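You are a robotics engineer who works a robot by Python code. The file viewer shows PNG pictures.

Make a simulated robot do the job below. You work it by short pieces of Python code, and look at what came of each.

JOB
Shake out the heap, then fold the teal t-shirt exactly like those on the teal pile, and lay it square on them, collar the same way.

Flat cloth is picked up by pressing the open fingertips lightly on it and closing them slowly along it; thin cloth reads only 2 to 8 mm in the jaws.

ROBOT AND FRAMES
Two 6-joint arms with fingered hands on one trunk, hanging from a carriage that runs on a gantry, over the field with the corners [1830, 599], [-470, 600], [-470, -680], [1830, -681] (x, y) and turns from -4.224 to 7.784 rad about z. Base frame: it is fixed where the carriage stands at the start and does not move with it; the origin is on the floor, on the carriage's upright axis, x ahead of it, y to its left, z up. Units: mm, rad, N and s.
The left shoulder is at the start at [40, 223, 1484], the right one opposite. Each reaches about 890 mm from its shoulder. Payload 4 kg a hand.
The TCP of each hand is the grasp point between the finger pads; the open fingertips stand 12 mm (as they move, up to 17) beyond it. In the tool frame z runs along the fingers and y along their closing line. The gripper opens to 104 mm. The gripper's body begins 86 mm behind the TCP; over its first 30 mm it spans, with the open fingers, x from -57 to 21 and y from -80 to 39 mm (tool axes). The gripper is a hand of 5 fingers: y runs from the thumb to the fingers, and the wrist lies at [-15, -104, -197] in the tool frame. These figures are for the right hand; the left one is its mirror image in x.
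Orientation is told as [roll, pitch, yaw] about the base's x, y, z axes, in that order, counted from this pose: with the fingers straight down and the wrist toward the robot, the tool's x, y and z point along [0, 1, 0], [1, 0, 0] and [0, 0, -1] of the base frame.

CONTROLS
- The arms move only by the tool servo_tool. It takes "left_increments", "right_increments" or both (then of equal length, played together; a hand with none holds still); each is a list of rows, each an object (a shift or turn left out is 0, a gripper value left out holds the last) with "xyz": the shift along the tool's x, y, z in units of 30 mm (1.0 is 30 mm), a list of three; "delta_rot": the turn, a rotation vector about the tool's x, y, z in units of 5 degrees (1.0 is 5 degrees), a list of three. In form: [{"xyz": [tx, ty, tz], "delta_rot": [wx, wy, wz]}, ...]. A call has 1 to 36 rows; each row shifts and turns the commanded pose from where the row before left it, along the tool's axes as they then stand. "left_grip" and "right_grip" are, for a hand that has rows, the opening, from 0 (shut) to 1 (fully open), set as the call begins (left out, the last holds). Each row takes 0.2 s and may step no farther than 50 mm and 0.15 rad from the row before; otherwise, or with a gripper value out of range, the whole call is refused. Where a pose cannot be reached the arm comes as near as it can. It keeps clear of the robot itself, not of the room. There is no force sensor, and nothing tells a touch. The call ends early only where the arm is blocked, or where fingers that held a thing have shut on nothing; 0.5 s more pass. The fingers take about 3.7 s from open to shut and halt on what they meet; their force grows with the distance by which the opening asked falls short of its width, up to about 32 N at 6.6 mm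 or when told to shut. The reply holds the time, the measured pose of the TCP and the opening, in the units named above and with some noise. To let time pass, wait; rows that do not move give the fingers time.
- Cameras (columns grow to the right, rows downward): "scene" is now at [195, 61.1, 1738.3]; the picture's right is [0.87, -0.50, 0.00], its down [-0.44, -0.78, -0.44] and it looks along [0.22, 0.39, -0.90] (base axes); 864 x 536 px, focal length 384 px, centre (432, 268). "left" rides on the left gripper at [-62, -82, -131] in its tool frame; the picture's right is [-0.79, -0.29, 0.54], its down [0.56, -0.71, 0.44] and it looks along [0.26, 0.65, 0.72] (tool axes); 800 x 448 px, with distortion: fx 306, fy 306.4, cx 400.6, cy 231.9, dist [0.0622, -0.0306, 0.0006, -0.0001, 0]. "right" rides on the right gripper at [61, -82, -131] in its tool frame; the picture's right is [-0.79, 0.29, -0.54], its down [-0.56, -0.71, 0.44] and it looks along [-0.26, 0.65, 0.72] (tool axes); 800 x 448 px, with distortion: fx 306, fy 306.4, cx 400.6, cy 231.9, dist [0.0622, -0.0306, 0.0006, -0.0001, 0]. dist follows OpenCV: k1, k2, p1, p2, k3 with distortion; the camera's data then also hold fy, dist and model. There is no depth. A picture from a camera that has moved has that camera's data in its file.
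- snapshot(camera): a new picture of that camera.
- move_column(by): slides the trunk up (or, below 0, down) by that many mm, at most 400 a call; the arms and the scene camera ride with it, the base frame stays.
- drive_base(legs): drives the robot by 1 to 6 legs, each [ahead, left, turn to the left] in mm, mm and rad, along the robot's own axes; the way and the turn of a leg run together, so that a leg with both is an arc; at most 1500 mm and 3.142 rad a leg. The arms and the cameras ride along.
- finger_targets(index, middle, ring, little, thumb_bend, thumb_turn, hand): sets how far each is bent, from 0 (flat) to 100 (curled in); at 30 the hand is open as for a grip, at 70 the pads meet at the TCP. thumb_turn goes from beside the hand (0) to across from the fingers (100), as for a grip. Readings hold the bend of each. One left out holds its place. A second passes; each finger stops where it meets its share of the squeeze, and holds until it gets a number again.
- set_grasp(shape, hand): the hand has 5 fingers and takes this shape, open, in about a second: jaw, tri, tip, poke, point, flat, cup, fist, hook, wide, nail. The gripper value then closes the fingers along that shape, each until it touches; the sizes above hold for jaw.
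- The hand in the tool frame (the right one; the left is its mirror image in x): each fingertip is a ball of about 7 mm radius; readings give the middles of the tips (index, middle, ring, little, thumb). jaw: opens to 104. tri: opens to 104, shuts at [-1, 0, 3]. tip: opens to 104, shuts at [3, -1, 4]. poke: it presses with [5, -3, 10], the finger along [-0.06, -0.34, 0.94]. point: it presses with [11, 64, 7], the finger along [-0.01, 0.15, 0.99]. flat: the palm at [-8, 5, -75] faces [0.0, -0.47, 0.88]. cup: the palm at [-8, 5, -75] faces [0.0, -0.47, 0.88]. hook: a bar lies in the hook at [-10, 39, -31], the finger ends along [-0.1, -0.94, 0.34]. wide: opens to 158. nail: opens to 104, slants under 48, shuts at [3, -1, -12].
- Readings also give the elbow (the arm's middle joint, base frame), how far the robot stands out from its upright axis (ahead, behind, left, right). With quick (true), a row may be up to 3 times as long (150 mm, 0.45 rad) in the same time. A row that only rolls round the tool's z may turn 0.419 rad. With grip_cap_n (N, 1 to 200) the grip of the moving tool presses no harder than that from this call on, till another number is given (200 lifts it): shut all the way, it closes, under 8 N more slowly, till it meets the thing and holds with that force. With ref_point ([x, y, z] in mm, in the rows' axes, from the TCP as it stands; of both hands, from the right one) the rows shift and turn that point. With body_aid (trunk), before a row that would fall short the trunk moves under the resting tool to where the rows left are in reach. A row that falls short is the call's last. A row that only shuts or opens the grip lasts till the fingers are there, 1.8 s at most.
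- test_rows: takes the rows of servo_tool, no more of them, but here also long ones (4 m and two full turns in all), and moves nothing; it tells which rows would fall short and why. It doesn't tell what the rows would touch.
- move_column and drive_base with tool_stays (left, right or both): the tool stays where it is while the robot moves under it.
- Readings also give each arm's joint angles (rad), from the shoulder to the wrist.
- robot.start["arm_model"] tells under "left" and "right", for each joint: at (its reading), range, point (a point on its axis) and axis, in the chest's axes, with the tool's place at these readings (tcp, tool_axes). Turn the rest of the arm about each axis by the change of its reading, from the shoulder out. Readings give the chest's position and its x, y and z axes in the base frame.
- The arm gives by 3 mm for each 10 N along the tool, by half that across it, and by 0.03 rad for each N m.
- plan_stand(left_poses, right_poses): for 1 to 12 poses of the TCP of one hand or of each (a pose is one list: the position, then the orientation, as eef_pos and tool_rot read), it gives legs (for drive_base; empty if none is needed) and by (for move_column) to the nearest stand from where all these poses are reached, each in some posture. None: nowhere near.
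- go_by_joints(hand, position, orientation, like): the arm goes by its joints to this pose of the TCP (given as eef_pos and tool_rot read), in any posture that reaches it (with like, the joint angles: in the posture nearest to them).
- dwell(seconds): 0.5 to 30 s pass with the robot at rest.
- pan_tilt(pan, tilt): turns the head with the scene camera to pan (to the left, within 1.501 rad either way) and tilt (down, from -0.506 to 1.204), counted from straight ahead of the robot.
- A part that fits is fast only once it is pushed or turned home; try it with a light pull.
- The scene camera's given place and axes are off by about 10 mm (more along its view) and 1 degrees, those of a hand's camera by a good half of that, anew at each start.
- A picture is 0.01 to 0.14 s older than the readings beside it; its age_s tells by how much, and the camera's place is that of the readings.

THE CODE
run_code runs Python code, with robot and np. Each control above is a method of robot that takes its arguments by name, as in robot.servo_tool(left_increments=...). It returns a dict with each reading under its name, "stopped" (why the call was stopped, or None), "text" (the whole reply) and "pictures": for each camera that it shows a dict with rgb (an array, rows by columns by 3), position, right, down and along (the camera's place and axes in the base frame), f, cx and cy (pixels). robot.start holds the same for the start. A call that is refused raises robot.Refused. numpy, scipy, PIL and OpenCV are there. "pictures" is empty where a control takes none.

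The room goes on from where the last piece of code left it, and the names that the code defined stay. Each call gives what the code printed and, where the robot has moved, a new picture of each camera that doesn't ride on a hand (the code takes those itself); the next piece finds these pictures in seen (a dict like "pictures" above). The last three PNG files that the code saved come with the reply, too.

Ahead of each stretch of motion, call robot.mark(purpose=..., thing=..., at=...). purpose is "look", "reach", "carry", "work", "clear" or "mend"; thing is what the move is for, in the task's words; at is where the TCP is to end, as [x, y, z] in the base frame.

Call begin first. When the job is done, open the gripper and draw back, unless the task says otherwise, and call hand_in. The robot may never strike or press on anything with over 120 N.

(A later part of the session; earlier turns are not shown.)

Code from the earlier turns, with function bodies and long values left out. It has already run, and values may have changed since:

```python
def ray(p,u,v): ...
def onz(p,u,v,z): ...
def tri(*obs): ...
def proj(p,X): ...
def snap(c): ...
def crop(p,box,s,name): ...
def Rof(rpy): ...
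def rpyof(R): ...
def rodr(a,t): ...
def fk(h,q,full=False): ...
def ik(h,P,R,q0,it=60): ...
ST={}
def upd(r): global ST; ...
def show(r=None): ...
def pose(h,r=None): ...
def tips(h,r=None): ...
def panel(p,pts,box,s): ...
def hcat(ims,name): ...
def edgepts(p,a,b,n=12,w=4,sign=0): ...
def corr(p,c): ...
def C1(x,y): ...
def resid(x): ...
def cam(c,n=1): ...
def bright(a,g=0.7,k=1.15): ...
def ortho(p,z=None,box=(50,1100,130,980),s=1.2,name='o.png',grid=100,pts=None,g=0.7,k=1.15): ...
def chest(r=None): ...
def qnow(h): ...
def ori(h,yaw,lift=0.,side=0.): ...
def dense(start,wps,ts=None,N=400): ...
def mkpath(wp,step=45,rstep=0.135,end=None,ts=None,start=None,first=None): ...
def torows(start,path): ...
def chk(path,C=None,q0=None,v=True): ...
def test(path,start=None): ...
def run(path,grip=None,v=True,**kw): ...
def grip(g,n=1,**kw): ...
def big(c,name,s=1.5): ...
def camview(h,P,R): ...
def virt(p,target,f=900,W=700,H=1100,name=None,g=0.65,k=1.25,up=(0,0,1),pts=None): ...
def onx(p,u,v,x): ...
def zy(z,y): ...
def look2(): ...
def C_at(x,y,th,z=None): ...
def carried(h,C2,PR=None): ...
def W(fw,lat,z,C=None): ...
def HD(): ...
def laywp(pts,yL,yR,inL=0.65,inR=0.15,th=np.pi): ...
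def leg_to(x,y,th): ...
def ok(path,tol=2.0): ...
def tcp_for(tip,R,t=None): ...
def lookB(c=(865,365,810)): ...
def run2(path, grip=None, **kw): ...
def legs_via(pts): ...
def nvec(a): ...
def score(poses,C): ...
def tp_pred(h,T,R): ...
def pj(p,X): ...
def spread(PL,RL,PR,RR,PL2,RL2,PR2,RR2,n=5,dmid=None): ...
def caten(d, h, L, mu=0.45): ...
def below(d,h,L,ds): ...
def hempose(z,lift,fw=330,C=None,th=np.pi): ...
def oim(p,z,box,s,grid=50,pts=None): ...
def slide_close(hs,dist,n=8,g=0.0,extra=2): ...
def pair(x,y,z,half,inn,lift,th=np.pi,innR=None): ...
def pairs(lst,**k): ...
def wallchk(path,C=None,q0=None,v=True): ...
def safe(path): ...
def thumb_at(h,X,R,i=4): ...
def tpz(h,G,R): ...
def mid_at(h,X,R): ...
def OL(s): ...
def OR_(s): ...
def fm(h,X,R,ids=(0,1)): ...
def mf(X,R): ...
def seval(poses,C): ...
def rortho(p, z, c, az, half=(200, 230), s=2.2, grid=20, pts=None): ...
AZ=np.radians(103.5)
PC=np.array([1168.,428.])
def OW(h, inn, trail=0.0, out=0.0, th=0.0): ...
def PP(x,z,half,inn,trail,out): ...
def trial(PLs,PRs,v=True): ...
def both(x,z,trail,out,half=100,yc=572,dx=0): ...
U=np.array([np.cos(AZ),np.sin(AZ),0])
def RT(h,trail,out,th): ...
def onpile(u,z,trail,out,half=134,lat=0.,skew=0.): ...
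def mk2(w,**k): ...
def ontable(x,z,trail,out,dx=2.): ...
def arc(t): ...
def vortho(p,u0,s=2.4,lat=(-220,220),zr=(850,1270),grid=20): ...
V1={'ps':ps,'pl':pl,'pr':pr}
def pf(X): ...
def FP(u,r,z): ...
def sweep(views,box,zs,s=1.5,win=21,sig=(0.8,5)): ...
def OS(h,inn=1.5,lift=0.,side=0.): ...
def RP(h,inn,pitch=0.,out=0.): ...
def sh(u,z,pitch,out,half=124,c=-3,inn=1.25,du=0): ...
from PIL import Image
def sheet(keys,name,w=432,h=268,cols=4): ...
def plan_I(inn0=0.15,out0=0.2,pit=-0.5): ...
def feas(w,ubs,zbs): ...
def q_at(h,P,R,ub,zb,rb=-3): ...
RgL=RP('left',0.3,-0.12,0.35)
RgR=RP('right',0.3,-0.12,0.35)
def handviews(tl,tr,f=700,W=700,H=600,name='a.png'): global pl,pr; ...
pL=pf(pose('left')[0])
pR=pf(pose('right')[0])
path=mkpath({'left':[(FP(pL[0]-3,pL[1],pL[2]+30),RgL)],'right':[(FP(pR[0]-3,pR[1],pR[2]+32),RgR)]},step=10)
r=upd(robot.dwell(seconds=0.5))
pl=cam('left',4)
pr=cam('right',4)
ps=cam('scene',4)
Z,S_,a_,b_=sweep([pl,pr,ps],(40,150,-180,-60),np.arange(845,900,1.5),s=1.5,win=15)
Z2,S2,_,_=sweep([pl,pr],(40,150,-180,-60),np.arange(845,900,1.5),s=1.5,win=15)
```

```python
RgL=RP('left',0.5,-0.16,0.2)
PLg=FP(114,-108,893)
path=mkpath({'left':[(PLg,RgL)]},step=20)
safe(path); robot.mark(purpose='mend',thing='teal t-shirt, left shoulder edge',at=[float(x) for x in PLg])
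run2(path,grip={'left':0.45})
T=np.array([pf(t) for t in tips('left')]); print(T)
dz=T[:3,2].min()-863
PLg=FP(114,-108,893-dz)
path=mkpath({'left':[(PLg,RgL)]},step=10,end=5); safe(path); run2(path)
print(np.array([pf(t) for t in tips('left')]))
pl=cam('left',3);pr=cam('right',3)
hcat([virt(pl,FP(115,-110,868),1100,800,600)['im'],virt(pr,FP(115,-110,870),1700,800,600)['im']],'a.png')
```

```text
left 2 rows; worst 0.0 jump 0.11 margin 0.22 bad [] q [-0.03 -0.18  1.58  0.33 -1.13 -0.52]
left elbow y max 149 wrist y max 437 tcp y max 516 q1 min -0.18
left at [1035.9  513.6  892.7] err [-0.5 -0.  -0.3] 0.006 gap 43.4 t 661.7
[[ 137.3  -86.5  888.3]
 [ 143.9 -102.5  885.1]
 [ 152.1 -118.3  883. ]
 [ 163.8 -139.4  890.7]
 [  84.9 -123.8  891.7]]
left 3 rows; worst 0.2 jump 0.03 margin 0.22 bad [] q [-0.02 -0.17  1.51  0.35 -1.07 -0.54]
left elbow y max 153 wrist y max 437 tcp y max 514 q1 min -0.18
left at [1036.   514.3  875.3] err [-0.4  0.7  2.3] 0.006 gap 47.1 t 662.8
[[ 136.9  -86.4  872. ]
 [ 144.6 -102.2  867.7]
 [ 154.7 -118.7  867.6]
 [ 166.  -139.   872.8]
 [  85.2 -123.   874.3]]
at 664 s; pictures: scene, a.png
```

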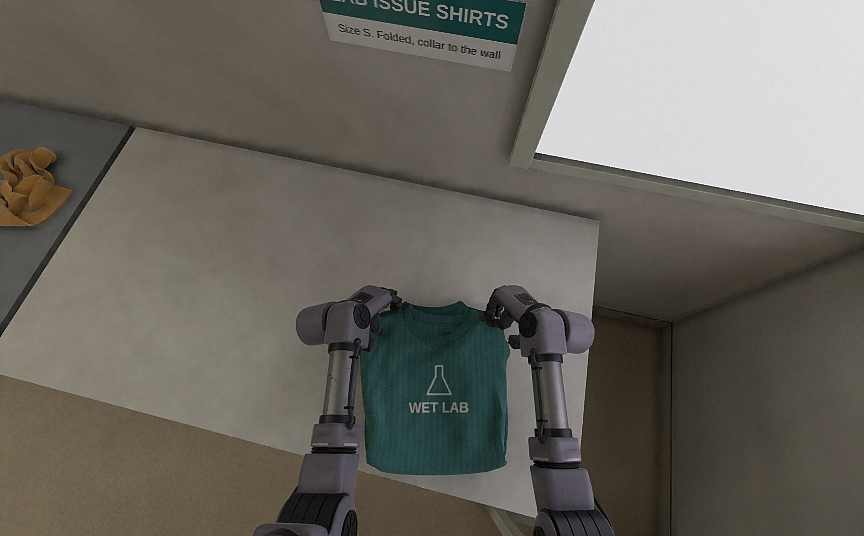

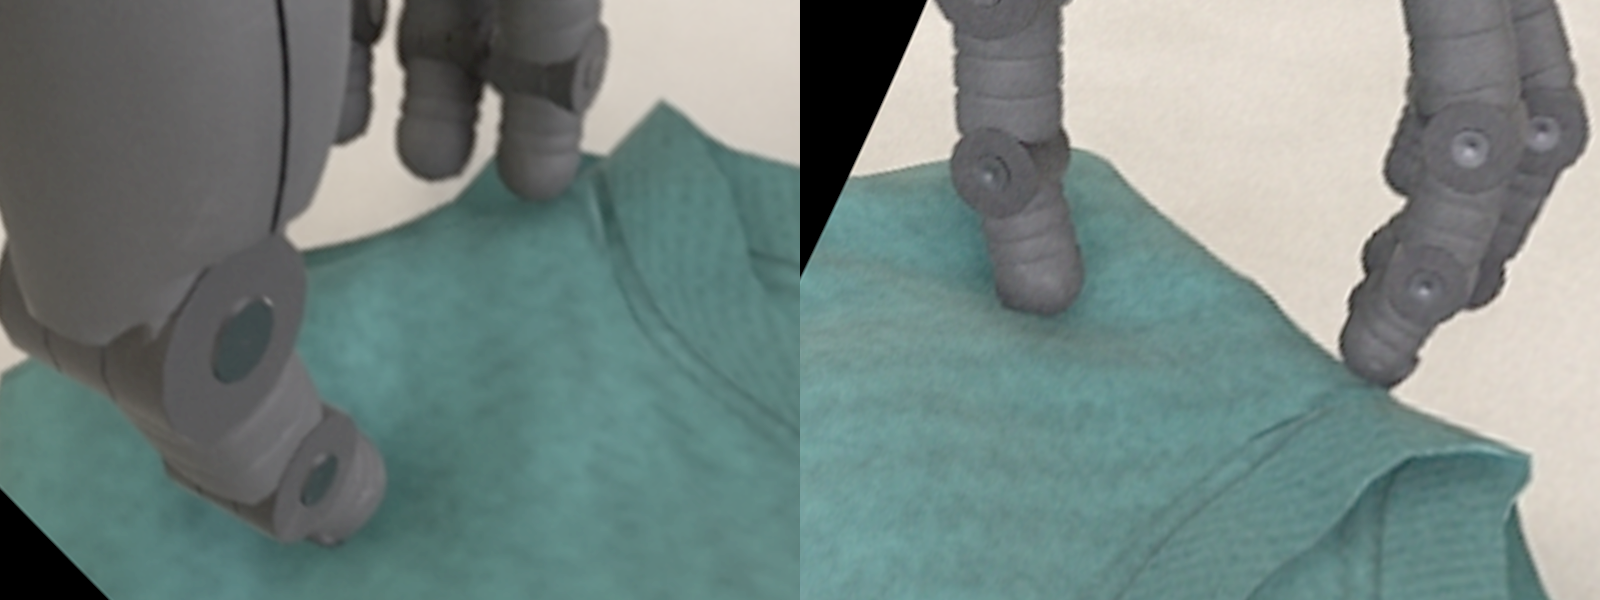

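```python
def slide3(h,vec,n=8,g=0.0,extra=2,**kw):
    P,R=pose(h); row=(R.T@np.array(vec,float)/n/30).tolist()
    r=upd(robot.servo_tool(**{h+'_increments':[{'xyz':row}]*n+[{'xyz':[0,0,0]}]*extra,h+'_grip':g},**kw))
    print(h,'gap',r[h+'_finger_gap'],pf(pose(h)[0]),r[h+'_bend'],r['time_s'],r.get('stopped'))
v=pose('left')[1][:,1].copy(); v[2]=0; v/=np.linalg.norm(v)
slide3('left',v*19+[0,0,-1],n=8)
print(np.array([pf(t) for t in tips('left')]))
pl=cam('left',3);pr=cam('right',3)
hcat([virt(pl,FP(125,-105,868),1100,800,600)['im'],virt(pr,FP(125,-105,870),1700,800,600)['im']],'a.png')
```

```text
left gap 0.0 [131.2 -97.9 873.2] [71.0, 71.0, 72.0, 72.0, 70.0, 100.0] 668.1 None
[[ 127.8  -94.   871.3]
 [ 138.1 -104.   866.3]
 [ 142.4 -119.2  866.4]
 [ 154.  -136.8  874. ]
 [ 123.2 -100.6  869.9]]
at 669 s; pictures: scene, a.png
```

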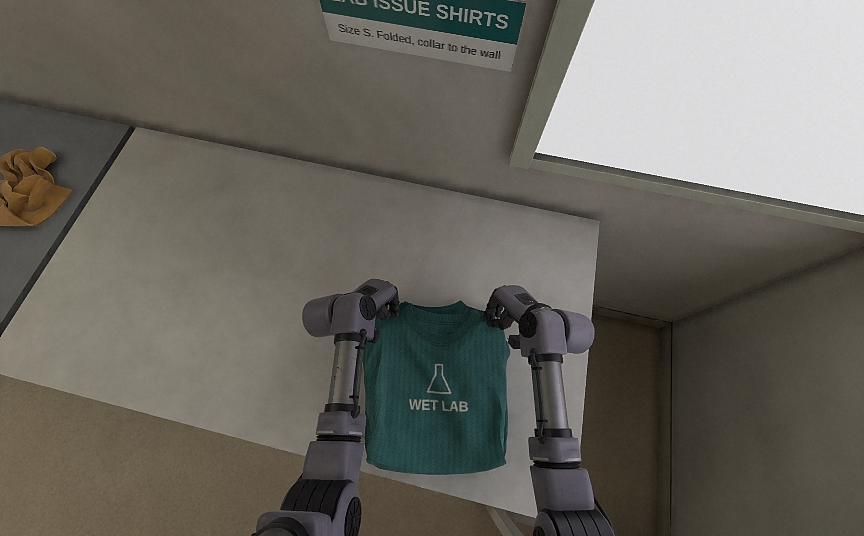

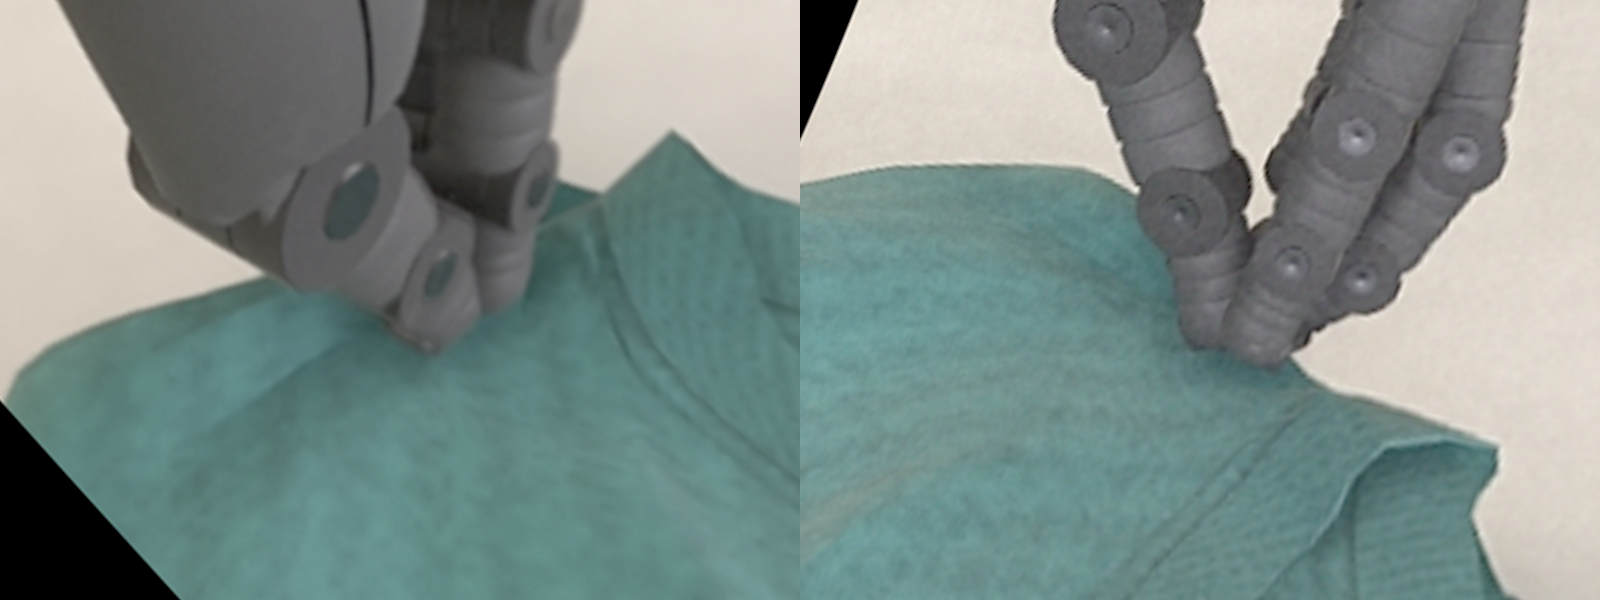

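```python
pL=pf(pose('left')[0])
path=mkpath({'left':[(FP(pL[0]-12,pL[1]-6,pL[2]+26),RgL)]},step=10)
safe(path); run2(path)
pl=cam('left',3);pr=cam('right',3)
hcat([virt(pl,FP(120,-105,885),1100,800,600)['im'],virt(pr,FP(120,-105,885),1700,800,600)['im']],'a.png')
```

```text
left 3 rows; worst 0.2 jump 0.05 margin 0.21 bad [] q [-0.02 -0.2   1.59  0.31 -1.15 -0.51]
left elbow y max 165 wrist y max 451 tcp y max 528 q1 min -0.2
left at [1038.7  519.2  899. ] err [-0.4 -0.5 -0.2] 0.009 gap 0.0 t 671.6
at 672 s; pictures: scene, a.png
```

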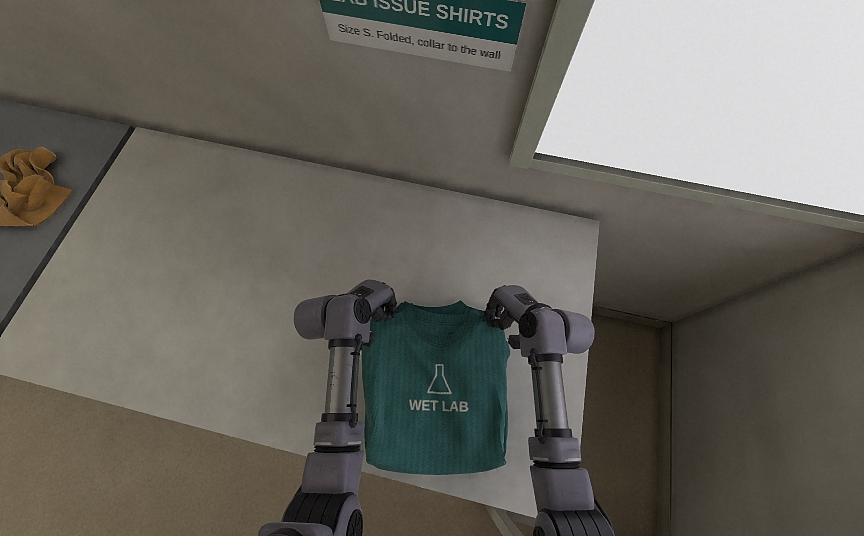

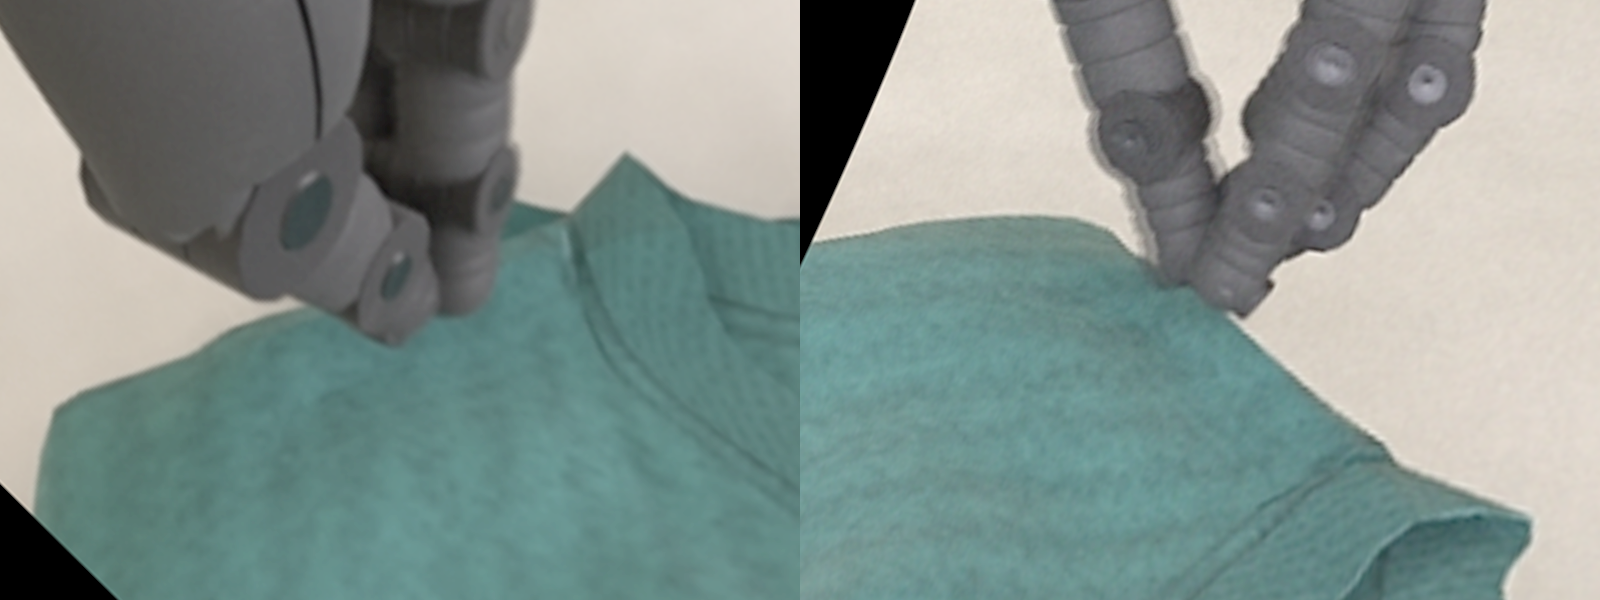

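```python
w=[sh(85,965,-0.15,0.35,114,8,0.6), sh(30,1055,-0.25,0.45,114,3,0.9), sh(-35,1120,-0.3,0.55,113,-2,1.2)]
path=mk2(w,step=35,first=12,end=15); safe(path)
robot.mark(purpose='mend',thing='teal t-shirt, top half',at=[float(x) for x in w[-1][0][0]])
run(path)
robot.dwell(seconds=0.5)
pl=cam('left',3);pr=cam('right',3);ps=cam('scene',3)
hcat([virt(pl,FP(-40,-60,1000),420,800,800)['im'],virt(pr,FP(-40,60,1000),420,800,800)['im']],'a.png')
virt(ps,FP(-30,0,950),1500,1000,900,'b.png',up=tuple(U))
```

```text
left 10 rows; worst 0.0 jump 0.16 margin 0.14 bad [] q [-0.32  0.41  2.38  1.41 -1.41 -0.47]
right 10 rows; worst 0.0 jump 0.15 margin 0.14 bad [] q [-0.31  0.37  2.38  1.39 -1.44 -0.47]
left elbow y max 147 wrist y max 436 tcp y max 513 q1 min -0.18
right elbow y max 210 wrist y max 524 tcp y max 565 q1 min -0.11
left at [1064.4  366.7 1119.1] err [ 0.1 -0.4 -0.9] 0.006 gap 0.0 t 676.6
right at [1284.6  420.2 1118.3] err [ 0.5  0.3 -1.7] 0.006 gap 0.0 t 676.6
at 677 s; pictures: scene, a.png, b.png
```

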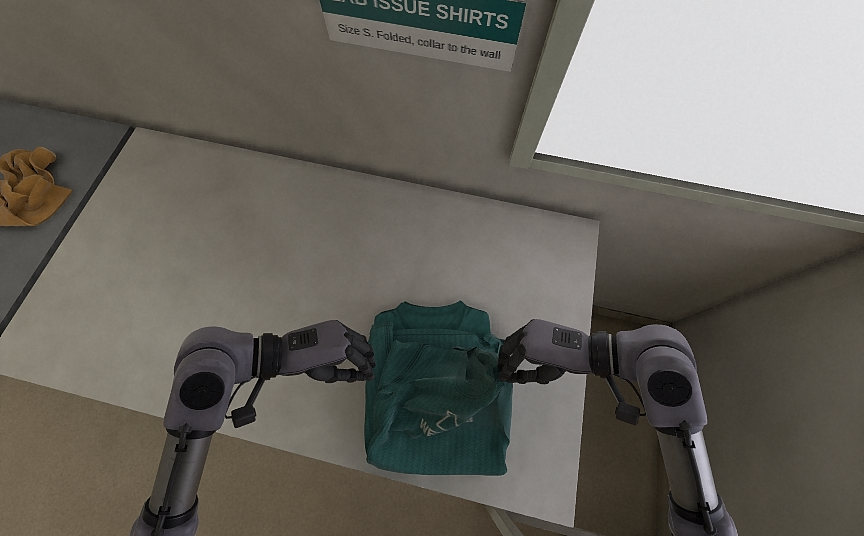

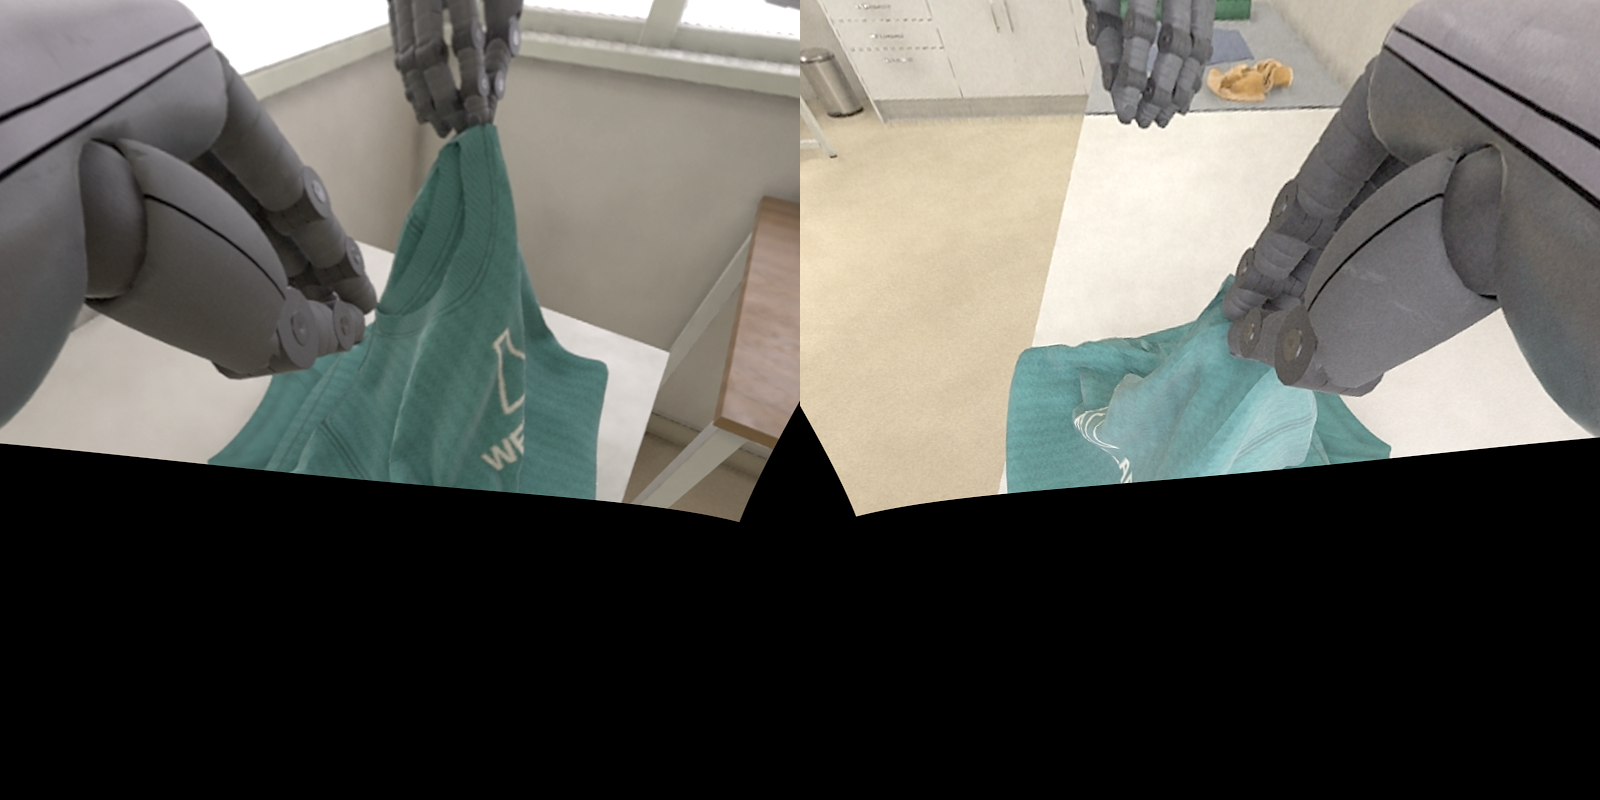

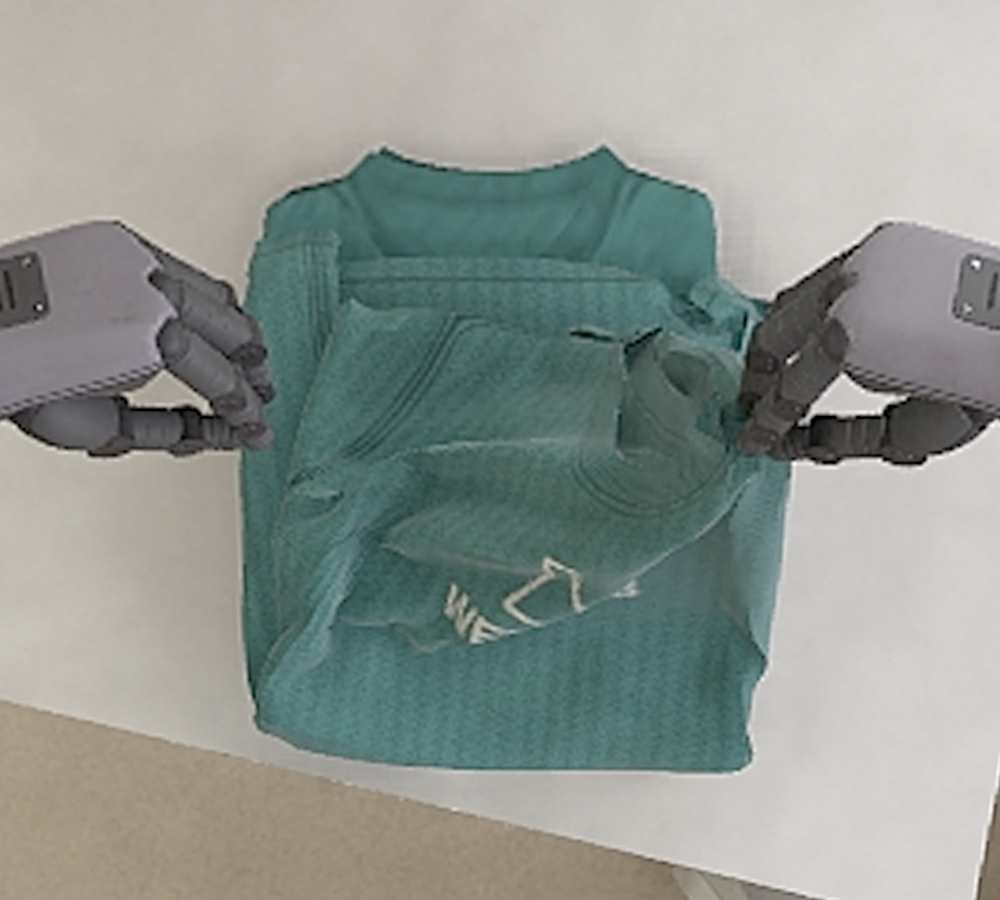

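```python
pl=cam('left',4);pr=cam('right',4);ps=cam('scene',5)
Image.fromarray(bright(pl['rgb'],0.65,1.25)).resize((1600,896),Image.LANCZOS).save('a.png')
Image.fromarray(bright(pr['rgb'],0.8,1.05)).resize((1600,896),Image.LANCZOS).save('b.png')
rortho(ps,868,PC,AZ,s=2.5).save('c.png')
print(pf(pl['position']),pf(pr['position']),pf(ps['position']))
```

```text
[ -96.4 -226.3 1224.3] [ -95.   224.3 1226. ] [-101.8   -8.5 1762.2]
at 677 s; pictures: a.png, b.png, c.png
```

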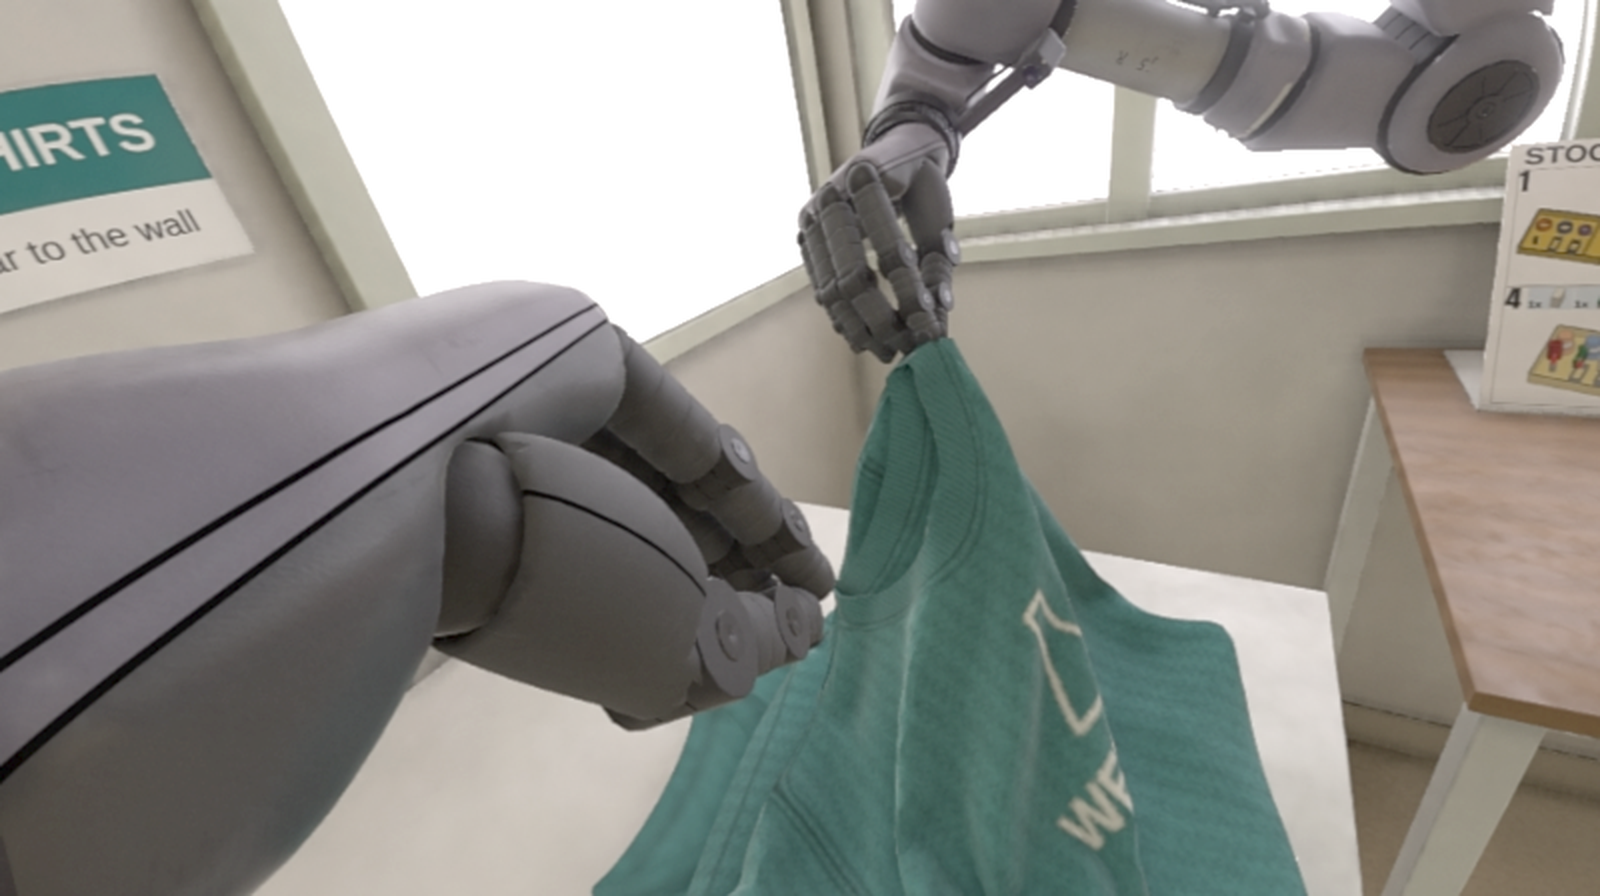

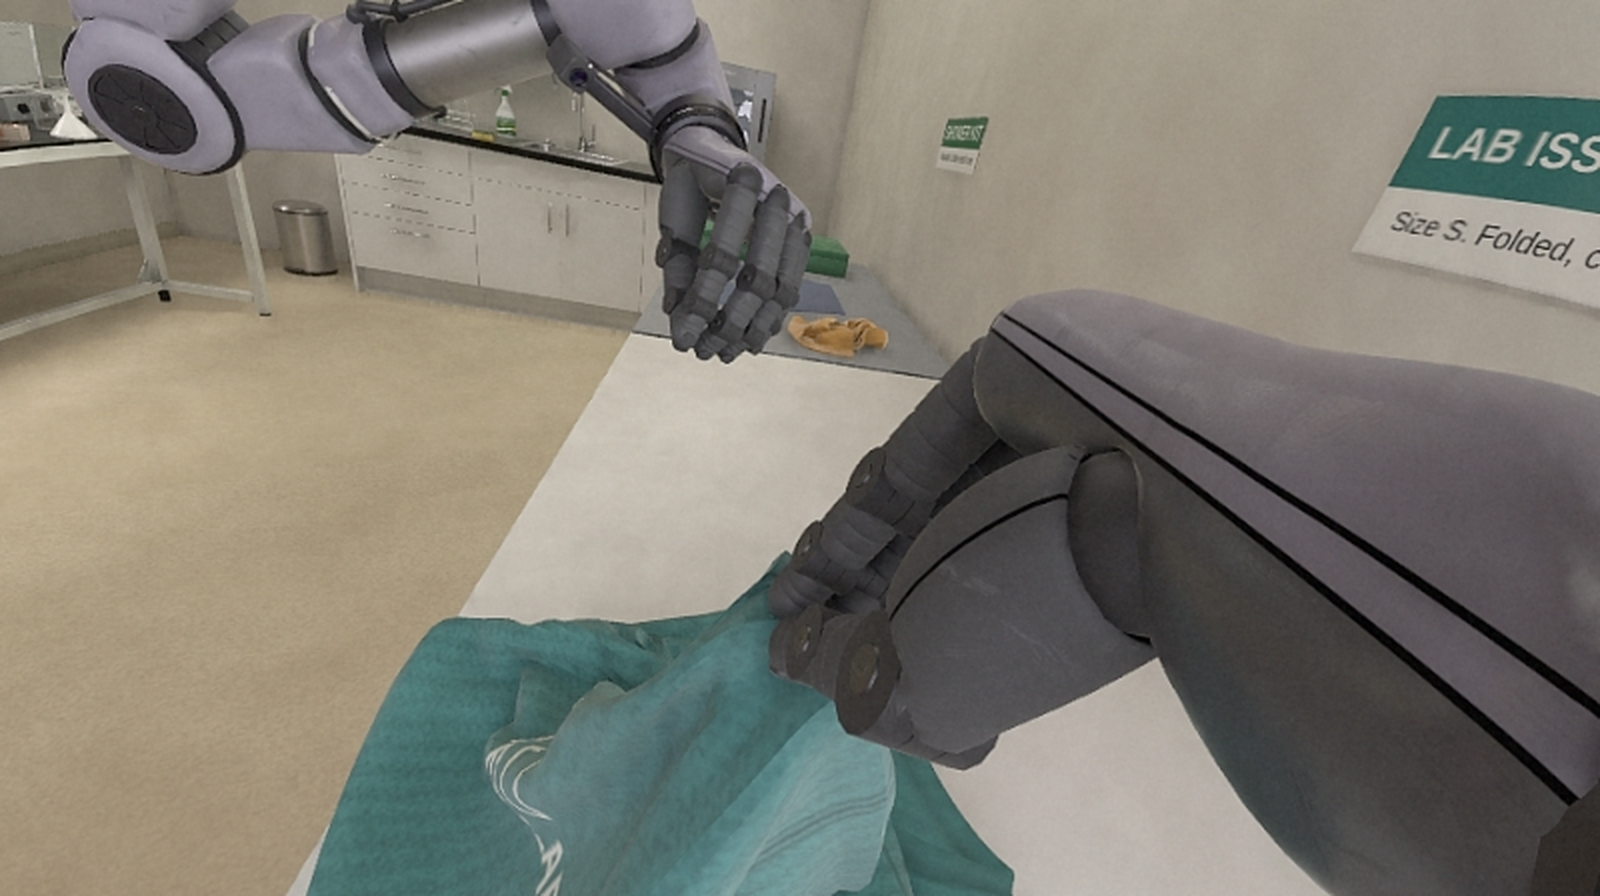

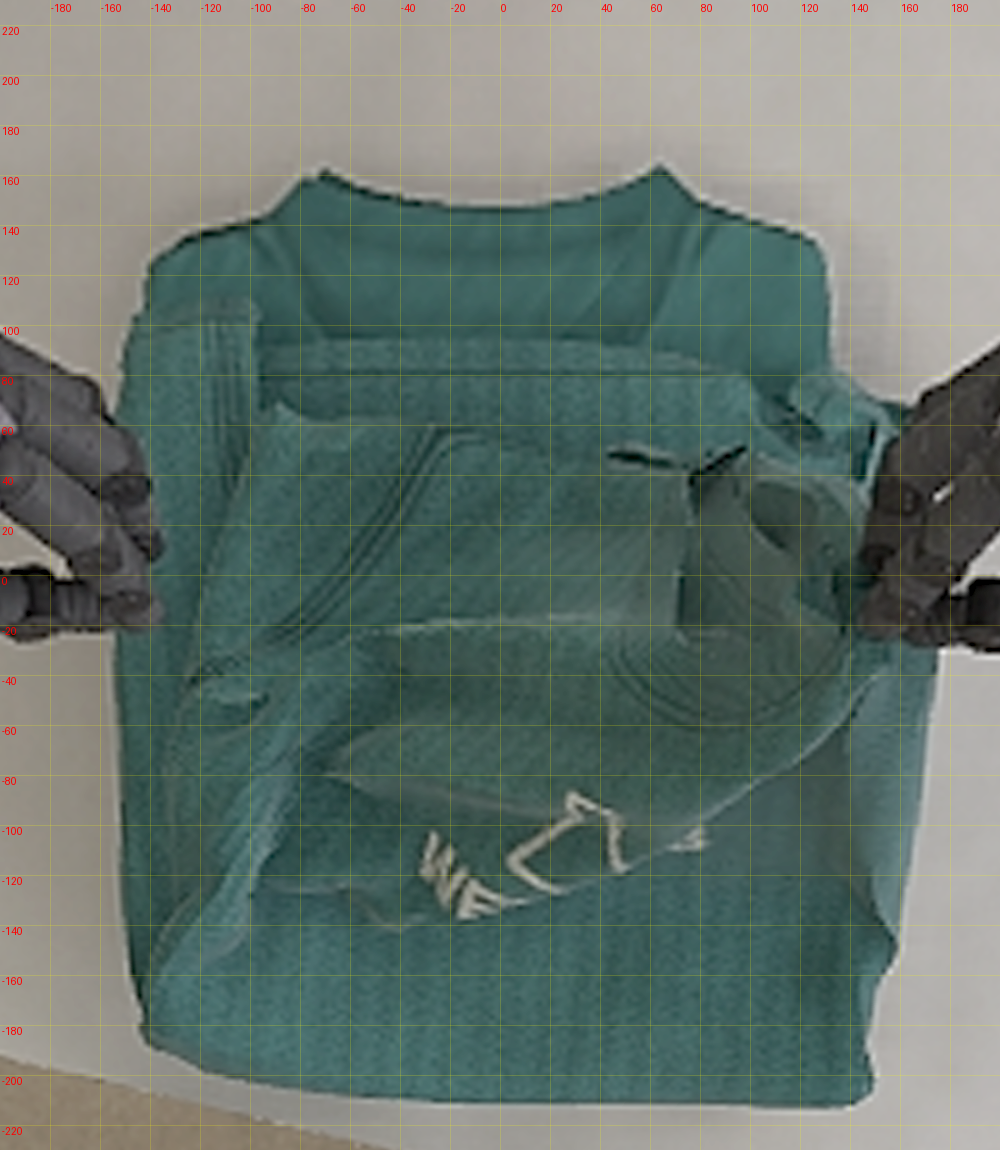

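```python
def sp(p,u,r,z):
    uv=proj(p,FP(u,r,z)[None])[0]; return (p,uv[0],uv[1])
for nm,(a,b),(u_,r_) in [('collar tip',(838,590),(37,76)),('seam',(832,622),(48,73)),('armhole',(775,790),(57,-25))]:
    X,e=tri((pl,a/2,b/2),sp(ps,u_,r_,868)); print(nm,pf(X),np.round(e,1))
hcat([virt(pl,FP(20,30,960),1000,700,800)['im'],virt(ps,FP(20,30,960),3200,800,800,up=tuple(U))['im']],'a.png')
```

```text
collar tip [ 23.9  66.9 960.4] [1.4 1.4]
seam [ 36.2  67.7 930.2] [1.4 1.4]
armhole [ 54.3 -24.6 880.8] [0.4 0.4]
at 677 s; pictures: a.png
```

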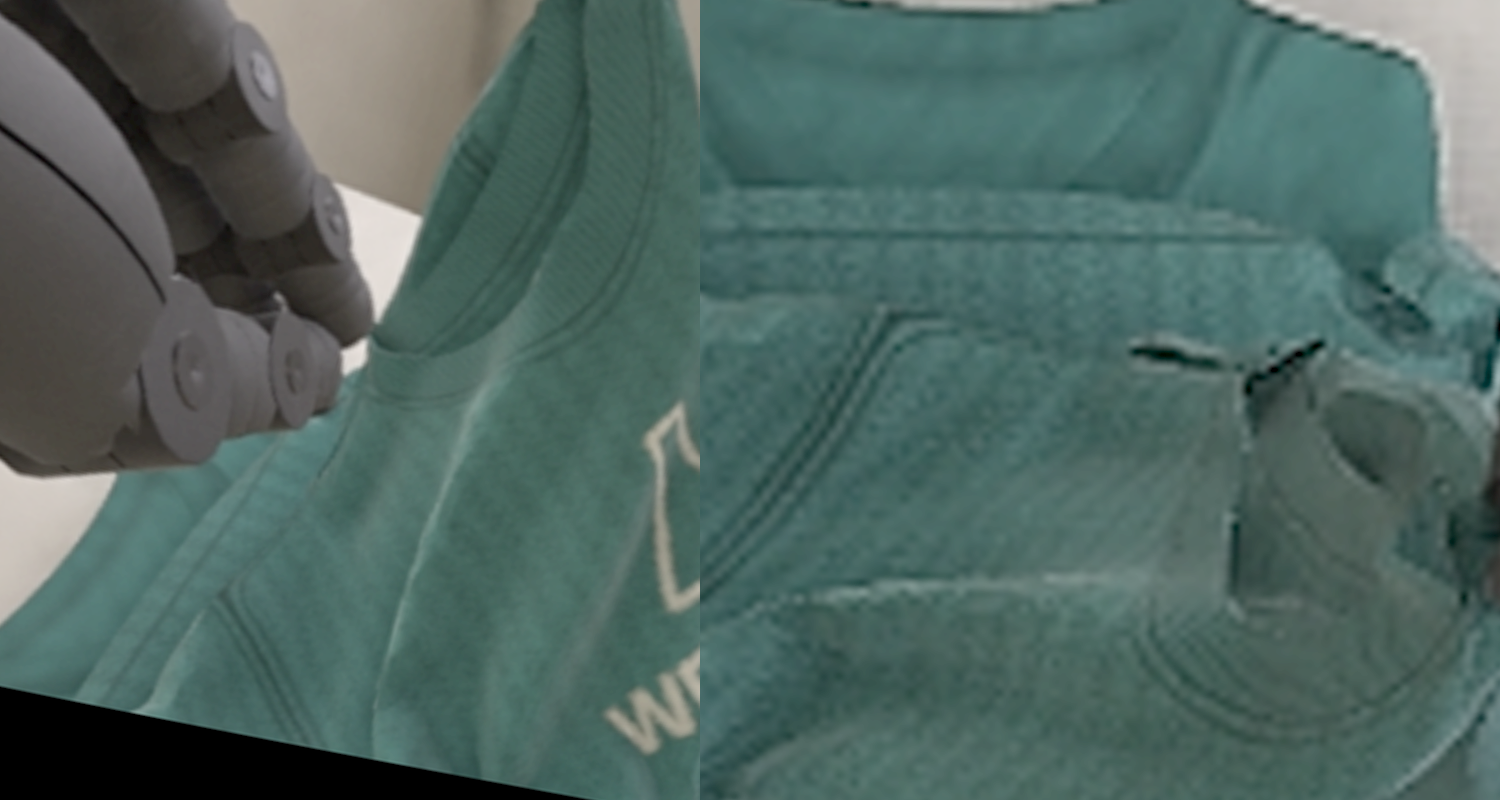

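```python
RLa=RP('left',0.35,-0.4,0.8)
path=mkpath({'right':[(FP(-40,68,1152),RP('right',1.2,-0.3,0.6))],'left':[(FP(10,-95,1050),RP('left',0.75,-0.35,0.7)),(FP(45,-70,985),RLa)]},step=25,end=12)
safe(path)
robot.mark(purpose='mend',thing='teal t-shirt, left shoulder edge',at=[float(x) for x in FP(45,-70,985)])
run(path,grip={'left':0.55})
robot.dwell(seconds=0.5)
pl=cam('left',3);pr=cam('right',3);ps=cam('scene',4)
vA=virt(pl,FP(30,0,950),700,800,800); vB=virt(ps,FP(20,0,950),2600,800,800,up=tuple(U))
hcat([vA['im'],vB['im']],'a.png')
print(np.array([pf(t) for t in tips('left')]))
```

```text
right 8 rows; worst 0.2 jump 0.03 margin 0.04 bad [] q [-0.29  0.14  2.47  1.27 -1.6  -0.39]
left 8 rows; worst 0.0 jump 0.09 margin 0.19 bad [] q [-0.23 -0.07  1.94  0.78 -1.3   0.03]
right elbow y max 178 wrist y max 473 tcp y max 418 q1 min 0.14
left elbow y max 74 wrist y max 370 tcp y max 455 q1 min -0.07
right at [1243.8  404.7 1152.2] err [ 0.3 -0.3  0.2] 0.01 gap 0.0 t 679.3
left at [1089.6  455.8  985.6] err [0.2 0.4 0.6] 0.01 gap 57.0 t 679.3
[[  78.3  -52.2  985.5]
 [  78.5  -64.4  970.4]
 [  81.3  -79.5  958.3]
 [  86.2 -102.1  949.4]
 [   9.6  -77.1  989.2]]
at 680 s; pictures: scene, a.png
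```

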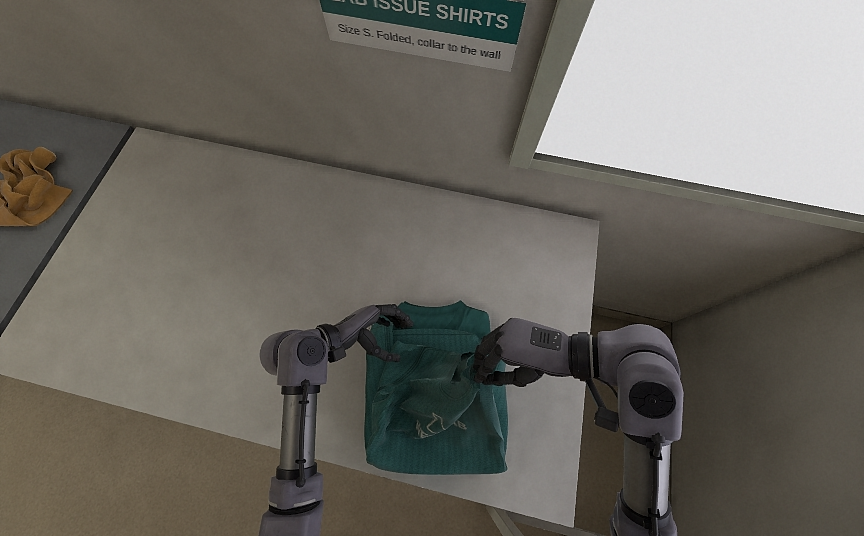

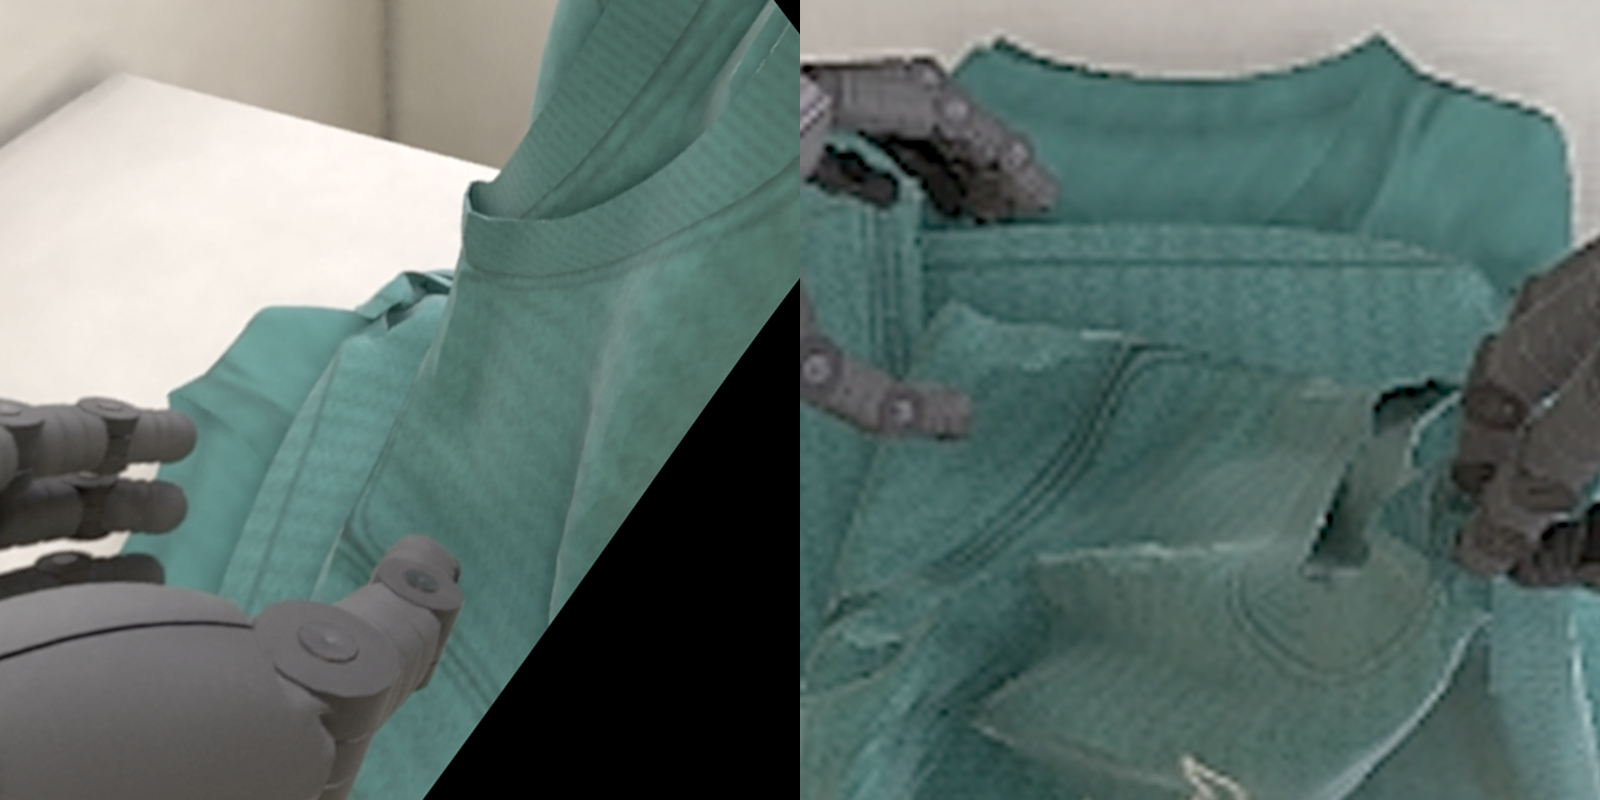

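```python
for nm,a,b in [('tip',(472,183),(578,412)),('seam',(463,262),(570,393)),('armhole',(347,526),(340,342)),('ridge',(585,430),(410,549))]:
    X,e=tri((vA,*a),(vB,*b)); print(nm,pf(X),np.round(e,1))
# edge points: intersect left-camera rays with the sheet of scene rays along the edge
edgeB=np.array([(340,342),(400,355),(450,370),(500,385),(540,391),(570,393)],float)
eb=np.stack([np.interp(np.linspace(0,5,100),np.arange(6),edgeB[:,k]) for k in (0,1)],1)
for a in [(455,290),(447,320),(435,350),(420,385),(400,425),(380,470)]:
    res=[tri((vA,*a),(vB,*b)) for b in eb]; i=int(np.argmin([r_[1][0] for r_ in res])); print(a,pf(res[i][0]),round(res[i][1][0],1))
```

```text
tip [ 13.7  52.4 998.2] [4.4 4.4]
seam [ 19.2  52.4 966.9] [0.5 0.5]
armhole [ 47.  -19.7 894.8] [1. 1.]
ridge [-28.5   2.7 948. ] [1.6 1.6]
(455, 290) [ 21.4  53.6 952.4] 0.5
(447, 320) [ 23.9  54.9 935.3] 0.7
(435, 350) [ 27.5  56.4 915.6] 0.1
(420, 385) [ 29.7  35.7 916.5] 0.0
(400, 425) [ 35.1  23.4 904.6] 0.0
(380, 470) [ 41.5  13.8 884.3] 0.0
at 680 s; pictures: none, as the robot has not moved
```

```python
plPrev=pl
RLb=RP('left',0.85,-0.2,0.22)
Pb=FP(42,-32,925)
path=mkpath({'left':[(Pb,RLb)]},step=25,end=12)
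safe(path)
robot.mark(purpose='mend',thing='teal t-shirt, left shoulder',at=[float(x) for x in Pb])
run(path,grip={'left':0.55})
print(np.array([pf(t) for t in tips('left')]))
pl=cam('left',3);pr=cam('right',3);ps=cam('scene',4)
vA=virt(pl,FP(35,-20,895),800,800,800); vB=virt(ps,FP(30,-20,900),2600,800,800,up=tuple(U))
hcat([vA['im'],vB['im']],'a.png')
Z,S_,a_,b_=sweep([pl,plPrev],(-20,90,-90,50),np.arange(855,960,1.5),s=1.5,win=13)
print('r   ',' '.join('%4.0f'%x for x in a_[::15]))
for i in range(0,len(b_),15): print('u%3.0f'%b_[i],' '.join('%4.0f'%Z[i,j] if S_[i,j]>0.55 else '   .' for j in range(0,len(a_),15)))
```

```text
left 7 rows; worst 0.0 jump 0.13 margin 0.05 bad [] q [-0.16 -0.35  1.76  0.35 -1.37 -0.86]
left elbow y max 124 wrist y max 410 tcp y max 461 q1 min -0.35
left hand would fall short: row 4, 5, 6, 7 (row 4: the arm would meet the robot's body; short by 7.0 mm and 0.087 rad; another posture of the arm reaches the last pose; with body_aid the robot looks for a place from which the rows are in reach)
left fingertips at the last pose, as now bent (base frame): [[1155.0, 486.0, 925.0], [1139.0, 496.0, 919.0], [1124.0, 507.0, 918.0], [1103.0, 521.0, 923.0], [1108.0, 431.0, 921.0]]
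Traceback (most recent call last):
  File "code276", line 5, in <module>
    safe(path)
    ~~~~^^^^^^
  File "code141", line 10, in safe
    chk(path); w,o=wallchk(path); ok(path)
                                  ~~^^^^^^
  File "code70", line 5, in ok
    if 'every row is in reach' not in r['text']: print(r['text'][:500]);raise RuntimeError('not in reach')
                                                                        ^^^^^^^^^^^^^^^^^^^^^^^^^^^^^^^^^^
RuntimeError: not in reach
at 680 s; pictures: scene
```

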